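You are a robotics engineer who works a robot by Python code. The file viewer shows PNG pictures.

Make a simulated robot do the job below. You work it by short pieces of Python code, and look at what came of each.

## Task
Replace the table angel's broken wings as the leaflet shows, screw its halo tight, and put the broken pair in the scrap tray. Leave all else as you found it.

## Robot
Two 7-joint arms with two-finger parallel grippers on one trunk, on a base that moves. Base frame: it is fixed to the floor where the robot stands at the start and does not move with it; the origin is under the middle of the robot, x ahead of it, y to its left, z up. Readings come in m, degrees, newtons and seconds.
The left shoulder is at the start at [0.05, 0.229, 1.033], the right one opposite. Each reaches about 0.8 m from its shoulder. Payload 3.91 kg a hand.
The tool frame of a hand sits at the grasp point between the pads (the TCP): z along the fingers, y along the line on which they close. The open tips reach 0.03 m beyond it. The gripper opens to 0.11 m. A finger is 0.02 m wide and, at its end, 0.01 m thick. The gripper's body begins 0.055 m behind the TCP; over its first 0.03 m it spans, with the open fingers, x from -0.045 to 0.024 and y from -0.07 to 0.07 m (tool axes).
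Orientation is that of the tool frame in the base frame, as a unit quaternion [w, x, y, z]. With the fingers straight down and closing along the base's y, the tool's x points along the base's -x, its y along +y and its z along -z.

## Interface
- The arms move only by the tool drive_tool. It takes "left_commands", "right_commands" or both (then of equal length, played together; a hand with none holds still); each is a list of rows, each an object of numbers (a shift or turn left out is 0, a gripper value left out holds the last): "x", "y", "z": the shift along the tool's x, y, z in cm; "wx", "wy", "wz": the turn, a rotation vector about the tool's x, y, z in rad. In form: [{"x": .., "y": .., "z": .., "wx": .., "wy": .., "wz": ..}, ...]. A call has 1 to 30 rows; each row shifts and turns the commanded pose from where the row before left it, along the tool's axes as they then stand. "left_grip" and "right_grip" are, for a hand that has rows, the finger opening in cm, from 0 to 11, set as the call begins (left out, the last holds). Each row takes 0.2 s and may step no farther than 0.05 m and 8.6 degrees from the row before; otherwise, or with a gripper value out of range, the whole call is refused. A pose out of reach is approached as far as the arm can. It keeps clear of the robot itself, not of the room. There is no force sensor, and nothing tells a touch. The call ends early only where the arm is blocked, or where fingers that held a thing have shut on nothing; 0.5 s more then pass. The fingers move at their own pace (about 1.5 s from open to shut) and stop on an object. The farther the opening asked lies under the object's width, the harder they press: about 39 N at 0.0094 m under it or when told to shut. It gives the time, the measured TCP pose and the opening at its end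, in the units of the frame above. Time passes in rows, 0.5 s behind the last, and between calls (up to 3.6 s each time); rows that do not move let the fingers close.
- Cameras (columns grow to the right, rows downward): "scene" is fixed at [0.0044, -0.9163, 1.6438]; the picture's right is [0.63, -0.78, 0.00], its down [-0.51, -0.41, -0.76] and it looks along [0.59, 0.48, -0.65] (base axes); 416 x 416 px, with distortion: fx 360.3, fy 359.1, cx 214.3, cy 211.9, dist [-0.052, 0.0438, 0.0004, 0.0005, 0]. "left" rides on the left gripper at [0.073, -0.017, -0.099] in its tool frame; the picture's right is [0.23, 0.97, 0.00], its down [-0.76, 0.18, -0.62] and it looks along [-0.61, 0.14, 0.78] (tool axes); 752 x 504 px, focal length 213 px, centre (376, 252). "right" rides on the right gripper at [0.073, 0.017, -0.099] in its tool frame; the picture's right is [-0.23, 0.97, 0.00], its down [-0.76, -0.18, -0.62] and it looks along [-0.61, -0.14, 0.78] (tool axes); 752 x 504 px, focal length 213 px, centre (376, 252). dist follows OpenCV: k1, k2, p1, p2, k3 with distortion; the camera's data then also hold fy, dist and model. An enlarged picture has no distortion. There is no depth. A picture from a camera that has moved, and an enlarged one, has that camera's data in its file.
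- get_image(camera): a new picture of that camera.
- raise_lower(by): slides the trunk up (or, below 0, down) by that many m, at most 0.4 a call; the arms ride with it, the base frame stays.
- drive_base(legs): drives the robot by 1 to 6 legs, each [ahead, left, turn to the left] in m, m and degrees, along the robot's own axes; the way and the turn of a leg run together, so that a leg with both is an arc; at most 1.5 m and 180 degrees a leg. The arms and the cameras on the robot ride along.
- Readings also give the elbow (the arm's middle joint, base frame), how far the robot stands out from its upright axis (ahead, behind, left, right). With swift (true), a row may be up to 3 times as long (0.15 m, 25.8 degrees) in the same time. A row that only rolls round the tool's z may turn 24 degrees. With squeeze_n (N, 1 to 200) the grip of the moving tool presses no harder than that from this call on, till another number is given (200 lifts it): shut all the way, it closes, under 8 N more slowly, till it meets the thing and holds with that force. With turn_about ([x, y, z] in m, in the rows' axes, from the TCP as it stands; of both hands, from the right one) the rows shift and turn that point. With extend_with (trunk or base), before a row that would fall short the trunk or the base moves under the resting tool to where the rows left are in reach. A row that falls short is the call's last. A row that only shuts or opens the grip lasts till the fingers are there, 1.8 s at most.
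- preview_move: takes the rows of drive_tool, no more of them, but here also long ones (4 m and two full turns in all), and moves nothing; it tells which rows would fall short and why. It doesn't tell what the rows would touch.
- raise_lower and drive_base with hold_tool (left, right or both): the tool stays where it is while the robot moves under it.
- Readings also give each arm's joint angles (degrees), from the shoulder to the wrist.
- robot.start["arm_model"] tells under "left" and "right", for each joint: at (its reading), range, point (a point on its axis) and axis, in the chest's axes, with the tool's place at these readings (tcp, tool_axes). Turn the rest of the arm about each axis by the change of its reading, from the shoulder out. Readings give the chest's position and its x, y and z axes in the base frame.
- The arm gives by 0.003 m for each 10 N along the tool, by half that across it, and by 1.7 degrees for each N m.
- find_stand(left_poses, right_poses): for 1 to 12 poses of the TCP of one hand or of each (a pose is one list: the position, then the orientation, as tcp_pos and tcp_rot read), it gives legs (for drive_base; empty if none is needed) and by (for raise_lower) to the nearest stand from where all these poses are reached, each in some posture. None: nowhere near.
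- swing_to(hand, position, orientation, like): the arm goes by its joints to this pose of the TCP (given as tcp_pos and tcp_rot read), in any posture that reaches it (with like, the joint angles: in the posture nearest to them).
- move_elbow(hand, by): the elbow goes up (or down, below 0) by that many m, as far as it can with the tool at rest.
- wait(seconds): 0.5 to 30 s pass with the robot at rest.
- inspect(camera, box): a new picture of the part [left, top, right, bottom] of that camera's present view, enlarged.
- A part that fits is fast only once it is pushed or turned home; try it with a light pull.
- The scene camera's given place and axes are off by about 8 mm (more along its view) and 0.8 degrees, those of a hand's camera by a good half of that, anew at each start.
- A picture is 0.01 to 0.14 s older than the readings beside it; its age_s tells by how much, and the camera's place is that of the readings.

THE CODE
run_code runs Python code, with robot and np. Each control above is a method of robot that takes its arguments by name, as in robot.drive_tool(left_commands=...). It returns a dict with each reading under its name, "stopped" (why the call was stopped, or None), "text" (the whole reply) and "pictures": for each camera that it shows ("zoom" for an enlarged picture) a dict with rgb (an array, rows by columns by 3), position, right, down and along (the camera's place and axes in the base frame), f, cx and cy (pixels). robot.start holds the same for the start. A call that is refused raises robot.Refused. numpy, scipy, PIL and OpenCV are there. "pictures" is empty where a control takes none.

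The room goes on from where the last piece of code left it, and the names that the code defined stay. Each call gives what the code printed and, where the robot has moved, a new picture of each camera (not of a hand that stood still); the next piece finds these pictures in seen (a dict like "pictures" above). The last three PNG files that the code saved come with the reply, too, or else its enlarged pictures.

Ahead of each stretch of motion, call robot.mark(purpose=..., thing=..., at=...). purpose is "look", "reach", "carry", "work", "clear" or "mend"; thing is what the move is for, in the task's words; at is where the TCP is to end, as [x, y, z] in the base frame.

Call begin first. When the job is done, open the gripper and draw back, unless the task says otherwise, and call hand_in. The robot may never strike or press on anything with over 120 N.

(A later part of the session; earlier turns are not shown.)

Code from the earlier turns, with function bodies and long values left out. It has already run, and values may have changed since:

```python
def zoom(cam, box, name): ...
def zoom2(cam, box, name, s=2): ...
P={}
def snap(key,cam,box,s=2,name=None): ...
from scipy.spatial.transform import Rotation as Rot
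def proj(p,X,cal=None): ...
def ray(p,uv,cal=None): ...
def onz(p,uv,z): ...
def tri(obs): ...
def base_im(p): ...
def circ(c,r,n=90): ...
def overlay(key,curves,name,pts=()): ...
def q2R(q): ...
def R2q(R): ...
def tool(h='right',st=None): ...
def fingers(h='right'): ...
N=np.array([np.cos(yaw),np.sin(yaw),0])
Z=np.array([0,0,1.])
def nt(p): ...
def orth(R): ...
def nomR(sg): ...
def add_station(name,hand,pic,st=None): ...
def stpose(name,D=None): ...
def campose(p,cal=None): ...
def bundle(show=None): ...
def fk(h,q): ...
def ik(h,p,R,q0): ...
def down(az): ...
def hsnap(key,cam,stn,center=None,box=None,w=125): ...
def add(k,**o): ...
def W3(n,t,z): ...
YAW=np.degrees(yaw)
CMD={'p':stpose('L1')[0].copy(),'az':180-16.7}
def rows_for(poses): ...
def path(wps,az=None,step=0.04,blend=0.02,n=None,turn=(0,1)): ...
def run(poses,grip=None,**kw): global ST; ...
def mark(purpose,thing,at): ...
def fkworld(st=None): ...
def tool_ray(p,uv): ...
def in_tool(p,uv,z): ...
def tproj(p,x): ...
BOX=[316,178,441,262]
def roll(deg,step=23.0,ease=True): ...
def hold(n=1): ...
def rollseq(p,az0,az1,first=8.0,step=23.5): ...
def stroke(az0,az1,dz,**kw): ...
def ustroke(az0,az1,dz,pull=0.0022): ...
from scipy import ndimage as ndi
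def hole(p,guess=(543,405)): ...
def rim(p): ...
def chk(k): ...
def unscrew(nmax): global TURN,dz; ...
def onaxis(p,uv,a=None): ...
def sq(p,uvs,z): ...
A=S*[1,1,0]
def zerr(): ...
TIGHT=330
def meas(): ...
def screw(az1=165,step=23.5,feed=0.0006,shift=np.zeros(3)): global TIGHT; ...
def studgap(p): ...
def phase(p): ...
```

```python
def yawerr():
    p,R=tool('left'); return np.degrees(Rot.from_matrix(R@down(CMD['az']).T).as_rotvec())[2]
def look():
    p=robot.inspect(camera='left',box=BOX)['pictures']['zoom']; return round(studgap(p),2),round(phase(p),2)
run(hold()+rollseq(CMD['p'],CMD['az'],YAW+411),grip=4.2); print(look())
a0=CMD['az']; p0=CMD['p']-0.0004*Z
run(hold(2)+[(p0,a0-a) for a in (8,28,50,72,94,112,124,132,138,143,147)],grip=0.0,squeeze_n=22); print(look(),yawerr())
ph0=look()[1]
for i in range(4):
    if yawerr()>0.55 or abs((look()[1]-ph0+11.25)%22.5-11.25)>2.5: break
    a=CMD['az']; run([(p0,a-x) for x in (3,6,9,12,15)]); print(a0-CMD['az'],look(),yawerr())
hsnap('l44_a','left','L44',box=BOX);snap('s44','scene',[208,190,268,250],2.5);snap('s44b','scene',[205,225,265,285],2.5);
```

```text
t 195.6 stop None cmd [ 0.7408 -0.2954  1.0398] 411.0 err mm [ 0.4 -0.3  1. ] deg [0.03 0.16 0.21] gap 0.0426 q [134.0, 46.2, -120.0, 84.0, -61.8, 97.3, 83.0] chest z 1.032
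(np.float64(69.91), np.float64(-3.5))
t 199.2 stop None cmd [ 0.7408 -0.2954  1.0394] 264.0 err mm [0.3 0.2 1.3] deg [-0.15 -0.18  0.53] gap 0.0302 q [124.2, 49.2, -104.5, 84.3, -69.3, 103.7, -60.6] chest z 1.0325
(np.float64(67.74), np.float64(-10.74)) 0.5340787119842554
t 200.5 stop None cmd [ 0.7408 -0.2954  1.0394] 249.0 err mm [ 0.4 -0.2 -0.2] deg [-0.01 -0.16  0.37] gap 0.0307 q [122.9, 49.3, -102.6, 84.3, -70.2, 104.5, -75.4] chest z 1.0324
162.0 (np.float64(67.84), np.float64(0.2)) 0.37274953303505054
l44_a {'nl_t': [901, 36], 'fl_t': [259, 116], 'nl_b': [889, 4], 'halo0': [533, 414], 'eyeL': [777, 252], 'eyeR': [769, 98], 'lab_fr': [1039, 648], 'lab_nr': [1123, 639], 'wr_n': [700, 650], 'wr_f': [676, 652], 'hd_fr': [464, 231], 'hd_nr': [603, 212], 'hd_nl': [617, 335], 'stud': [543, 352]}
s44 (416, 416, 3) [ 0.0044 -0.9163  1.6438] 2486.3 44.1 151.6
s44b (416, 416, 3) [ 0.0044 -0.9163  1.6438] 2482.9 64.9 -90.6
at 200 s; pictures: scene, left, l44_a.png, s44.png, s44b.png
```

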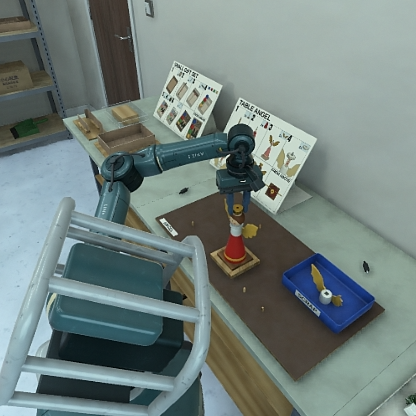

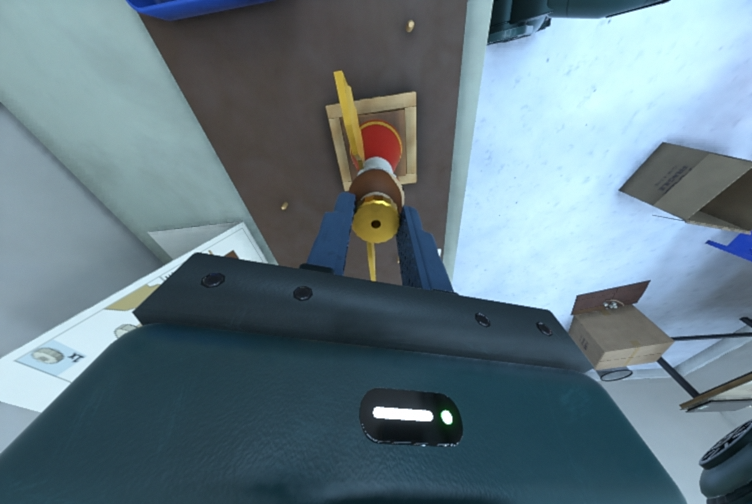

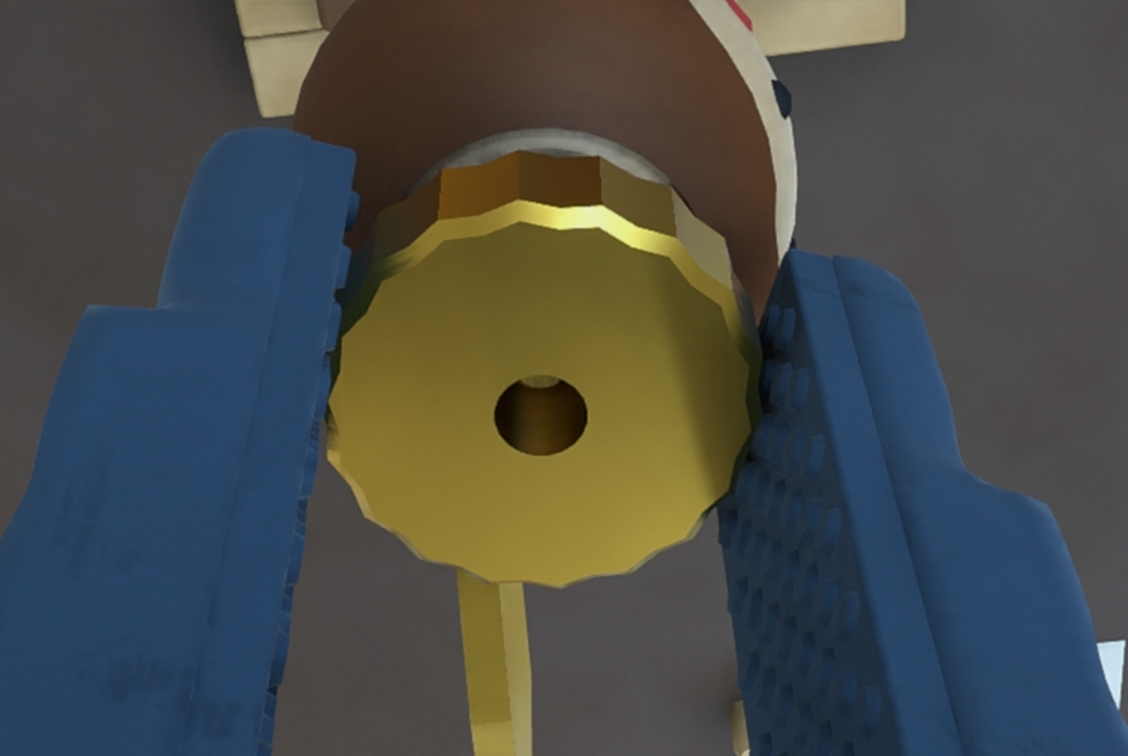

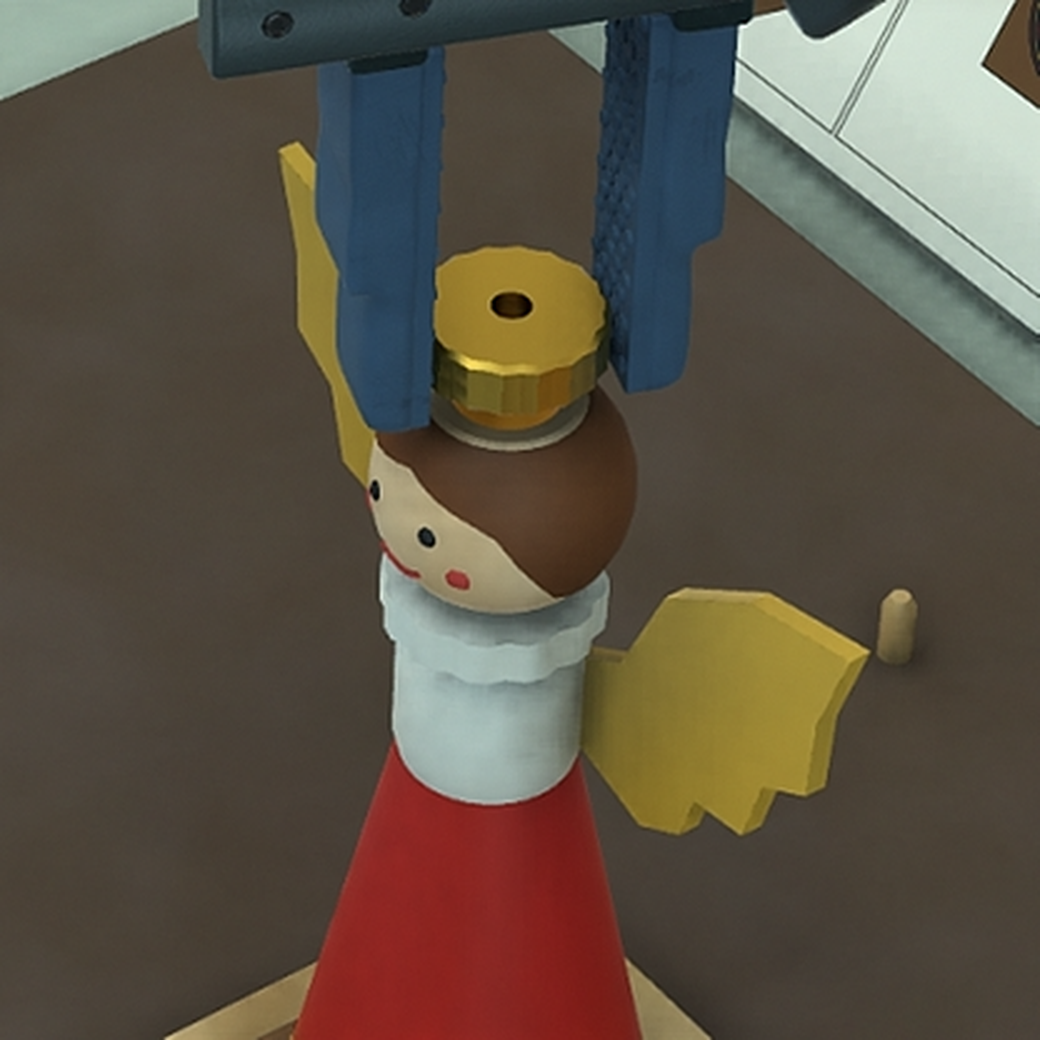

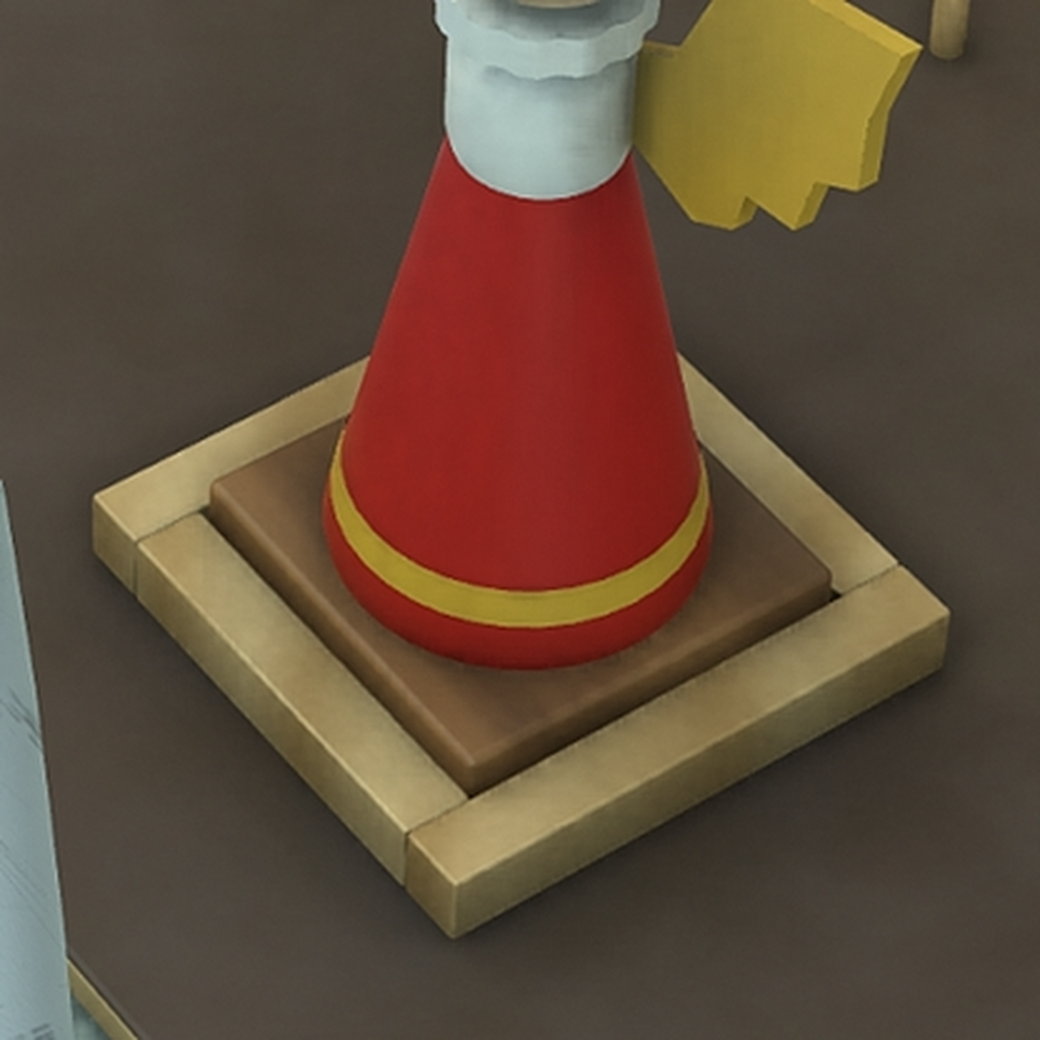

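```python
a=CMD['az']; p0=CMD['p'].copy()
run(hold(3)+[(p0,a-x) for x in (2,4,6,8,10,12)],grip=0.0,squeeze_n=36); print(look(),yawerr())
hsnap('l45_a','left','L45',box=BOX);snap('s45','scene',[208,190,268,250],2.5);
```

```text
t 202.6 stop None cmd [ 0.7408 -0.2954  1.0394] 237.0 err mm [ 0.5  0.4 -0.2] deg [-0.09 -0.07  0.88] gap 0.0303 q [121.9, 49.5, -101.0, 84.2, -70.8, 105.2, -86.8] chest z 1.0324
(np.float64(67.79), np.float64(-6.56)) 0.8766055095996738
l45_a {'fl_t': [337, 168], 'halo0': [530, 426], 'eyeL': [783, 216], 'eyeR': [740, 65], 'h_fr': [920, 742], 'h_nr': [970, 729], 'wr_n': [853, 618], 'wr_f': [829, 624], 'hd_fr': [448, 256], 'hd_nr': [579, 213], 'hd_nl': [621, 331], 'stud': [537, 362]}
s45 (416, 416, 3) [ 0.0044 -0.9163  1.6438] 2486.3 44.1 151.6
at 203 s; pictures: scene, left, l45_a.png, s45.png
```

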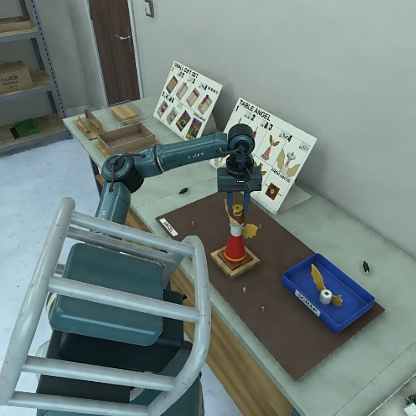

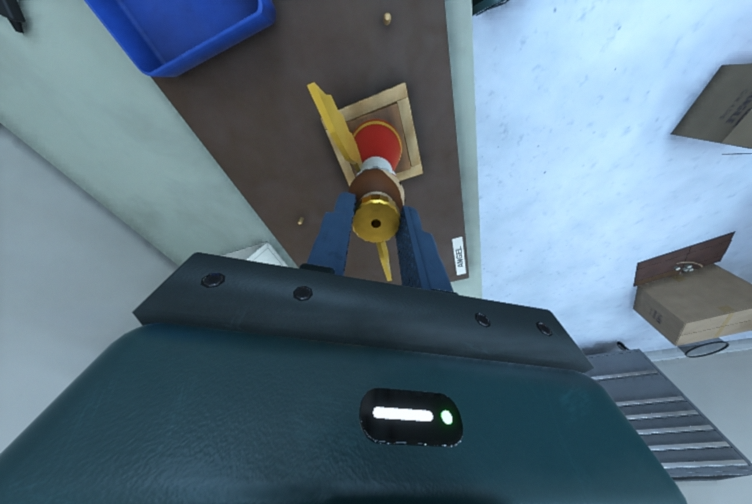

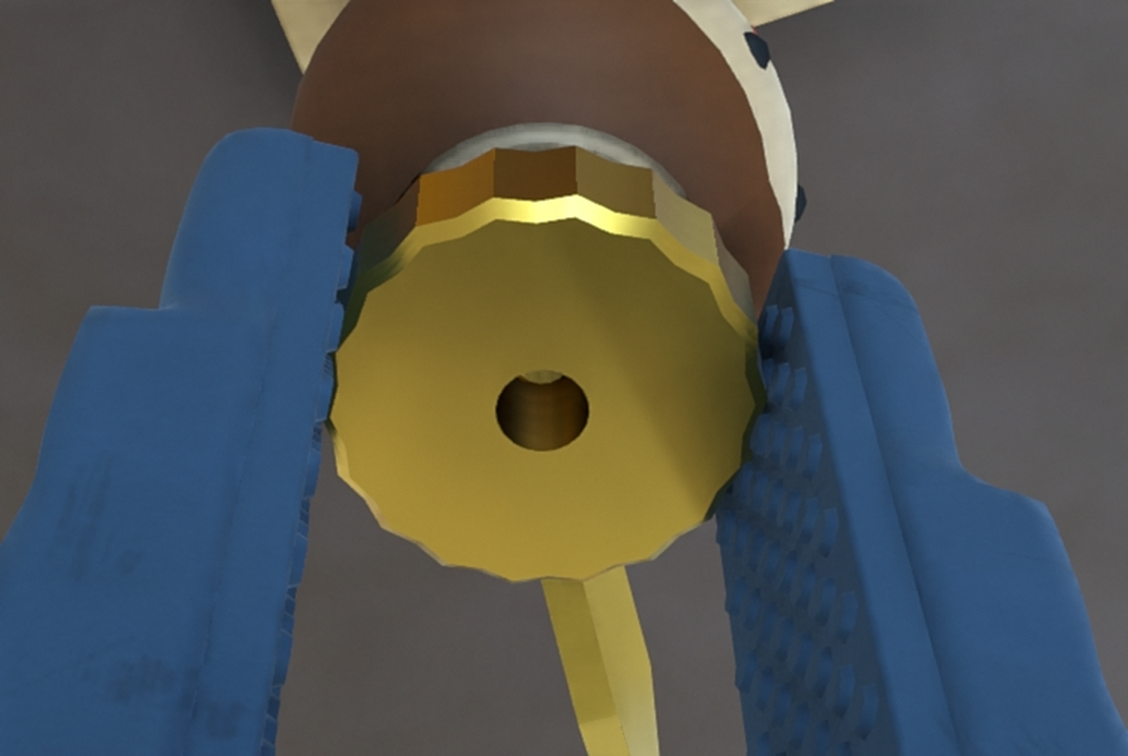

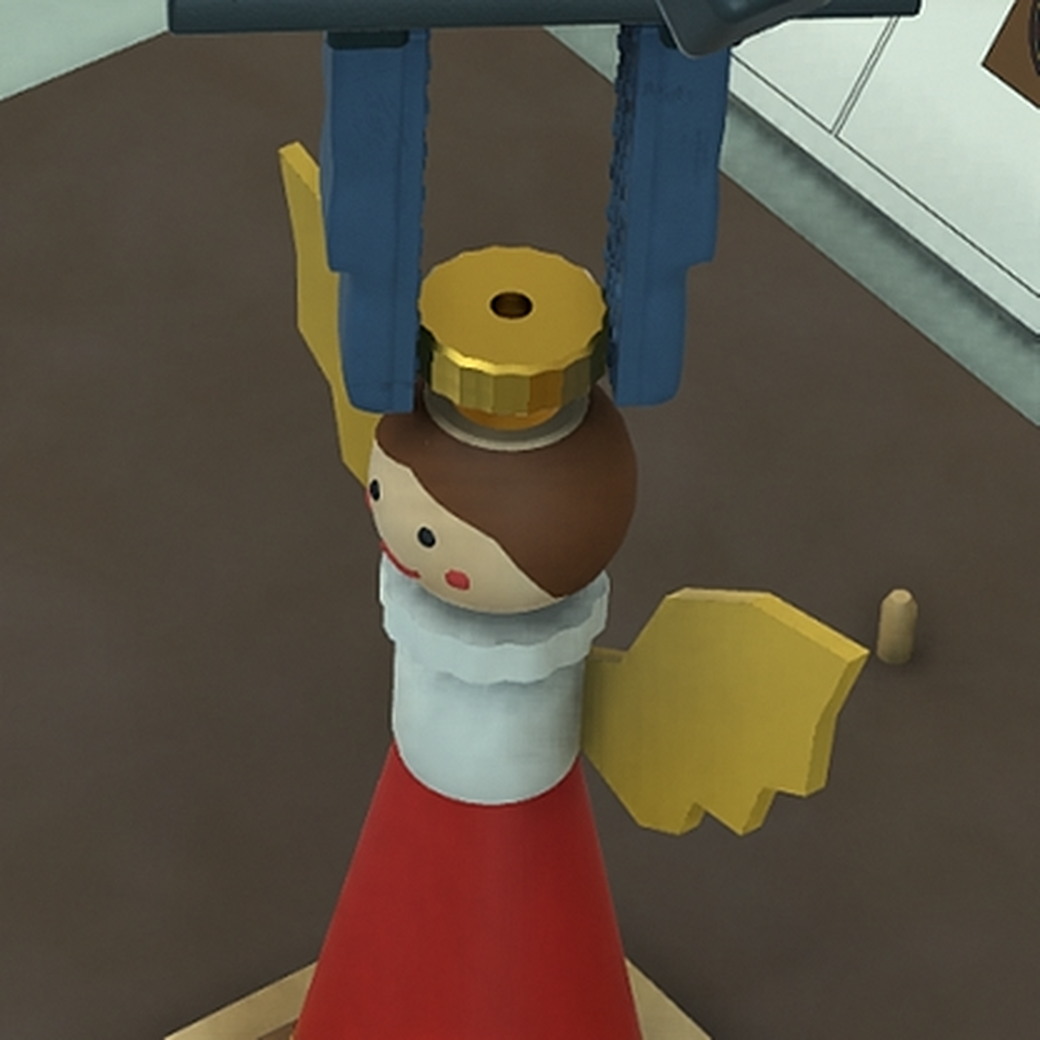

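```python
end=W3(0.62,-0.23,1.13)
mark('clear',"the table angel",end)
pp=path([CMD['p']+0.07*Z,end],blend=0.035,step=0.035)
r=robot.preview_move(left_commands=rows_for(pp));print(r['text'])
if 'every row' in r['text']:
    run(hold()+pp,grip=9.0,squeeze_n=200)
    snap('s46','scene',[195,185,285,285],2.5);hsnap('l46_a','left','L46',center=A+0.95*Z,w=190);snap('s47','scene',[150,170,390,400],2.5);
```

```text
every row is in reach
t 205.7 stop None cmd [ 0.62 -0.23  1.13] 237.0 err mm [ 0.6  0.6 -0.2] deg [-0.02 -0.16  0.15] gap 0.09 q [157.6, 60.7, -123.4, 94.3, -57.6, 115.1, -91.3] chest z 1.0321
s46 (416, 416, 3) [ 0.0044 -0.9163  1.6438] 1489.7 101.3 111.7
l46_a {'nl_t': [1022, 426], 'fr_t': [454, 142], 'fl_t': [704, 556], 'nl_b': [1029, 415], 'halo0': [359, 476], 'eyeL': [588, 425], 'eyeR': [535, 339], 'peg3': [460, 711], 'hd_fr': [368, 420], 'hd_nr': [419, 394], 'hd_nl': [467, 462], 'stud': [385, 458]}
s47 (416, 416, 3) [ 0.0044 -0.9163  1.6438] 616.2 111.2 80.6
at 206 s; pictures: scene, left, s46.png, l46_a.png, s47.png
```

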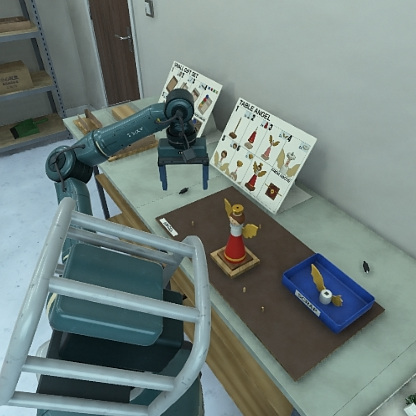

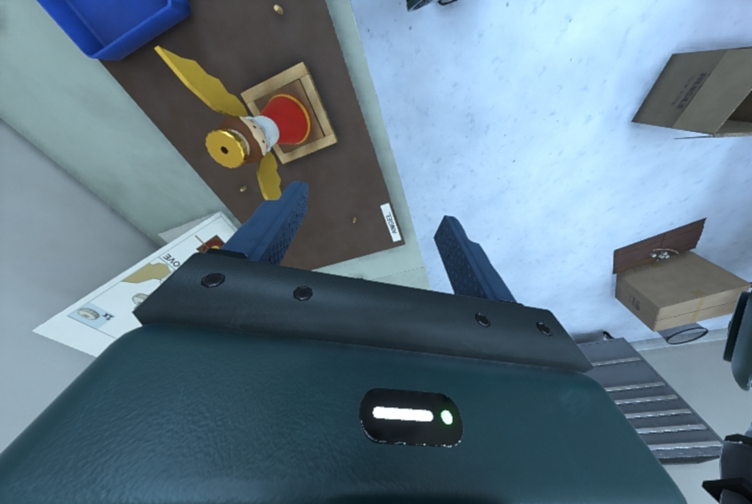

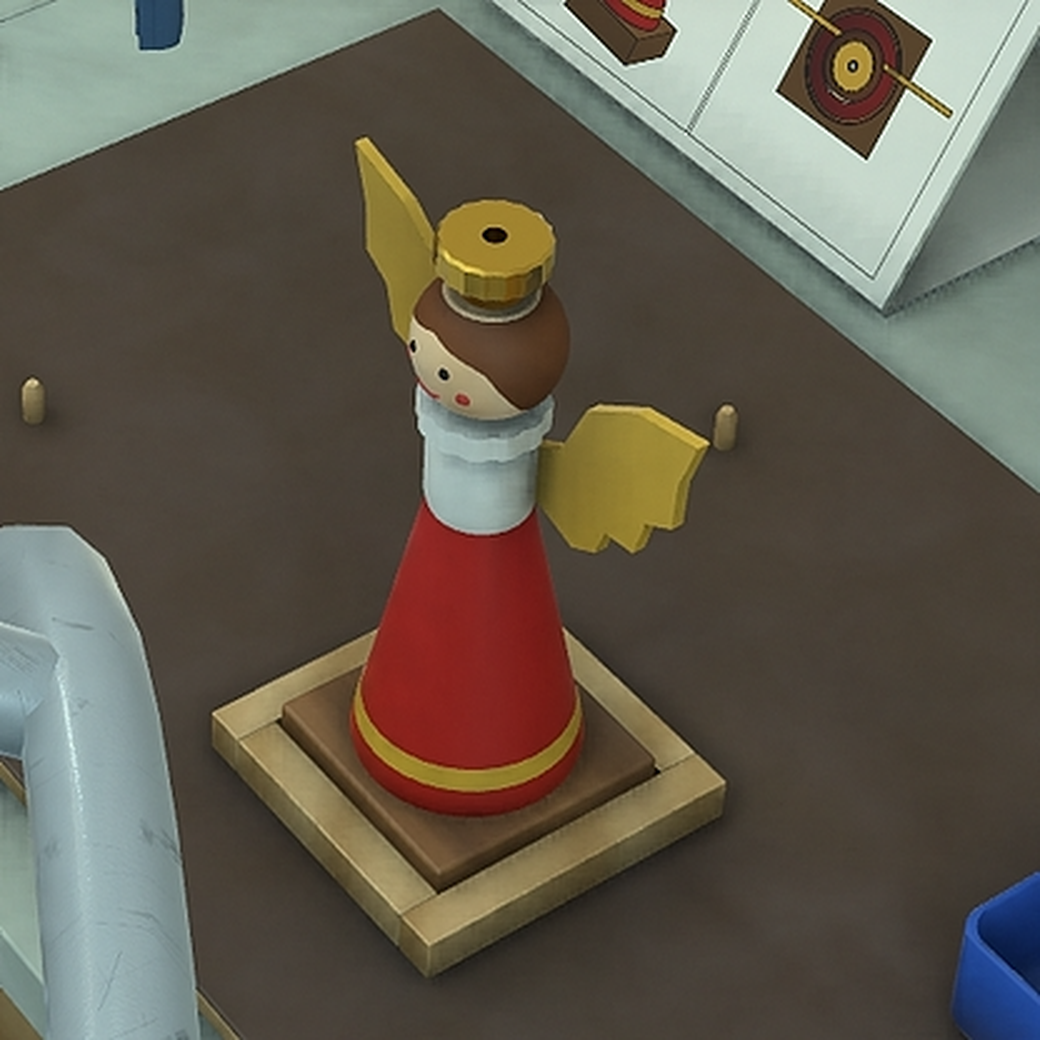

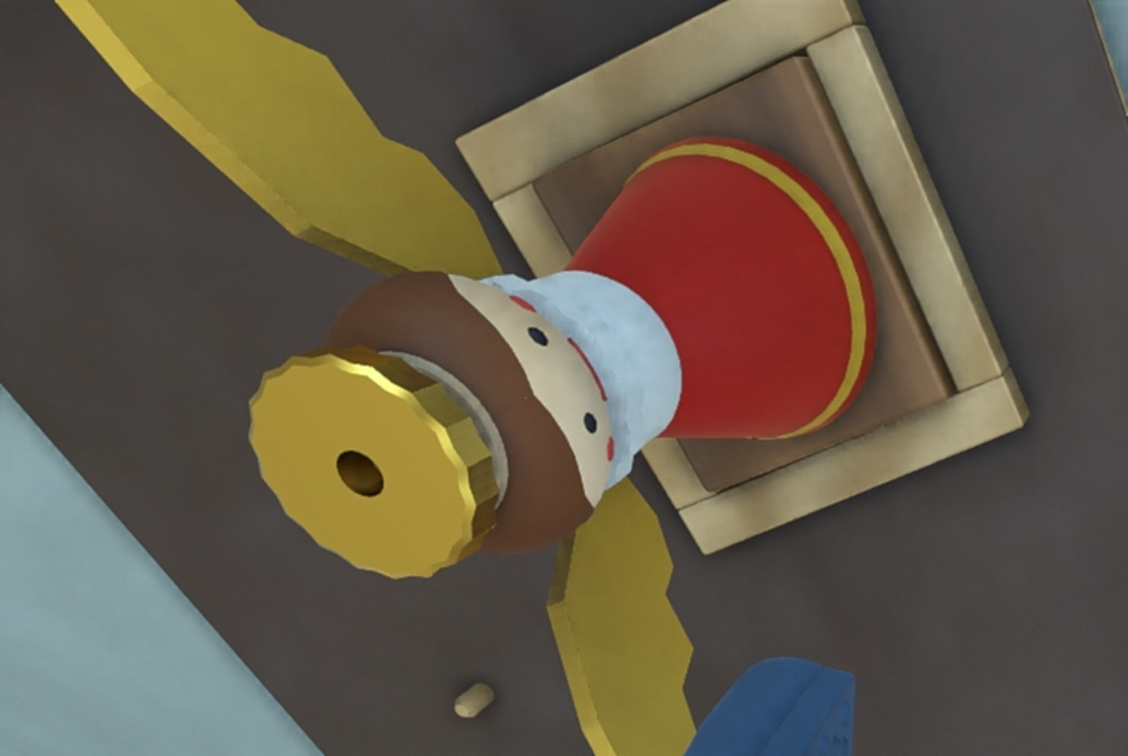

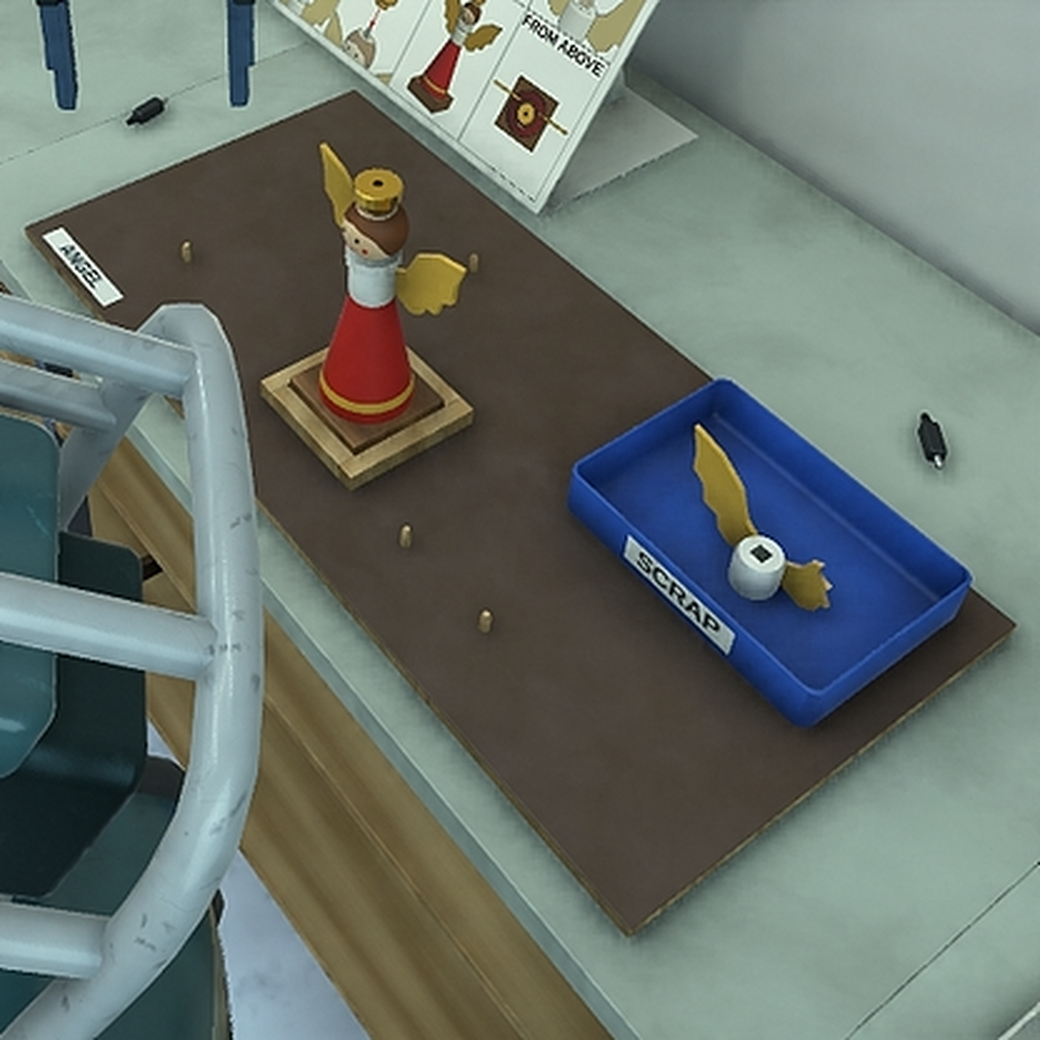

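Request:
hand_in()

```text
Handed in.
```

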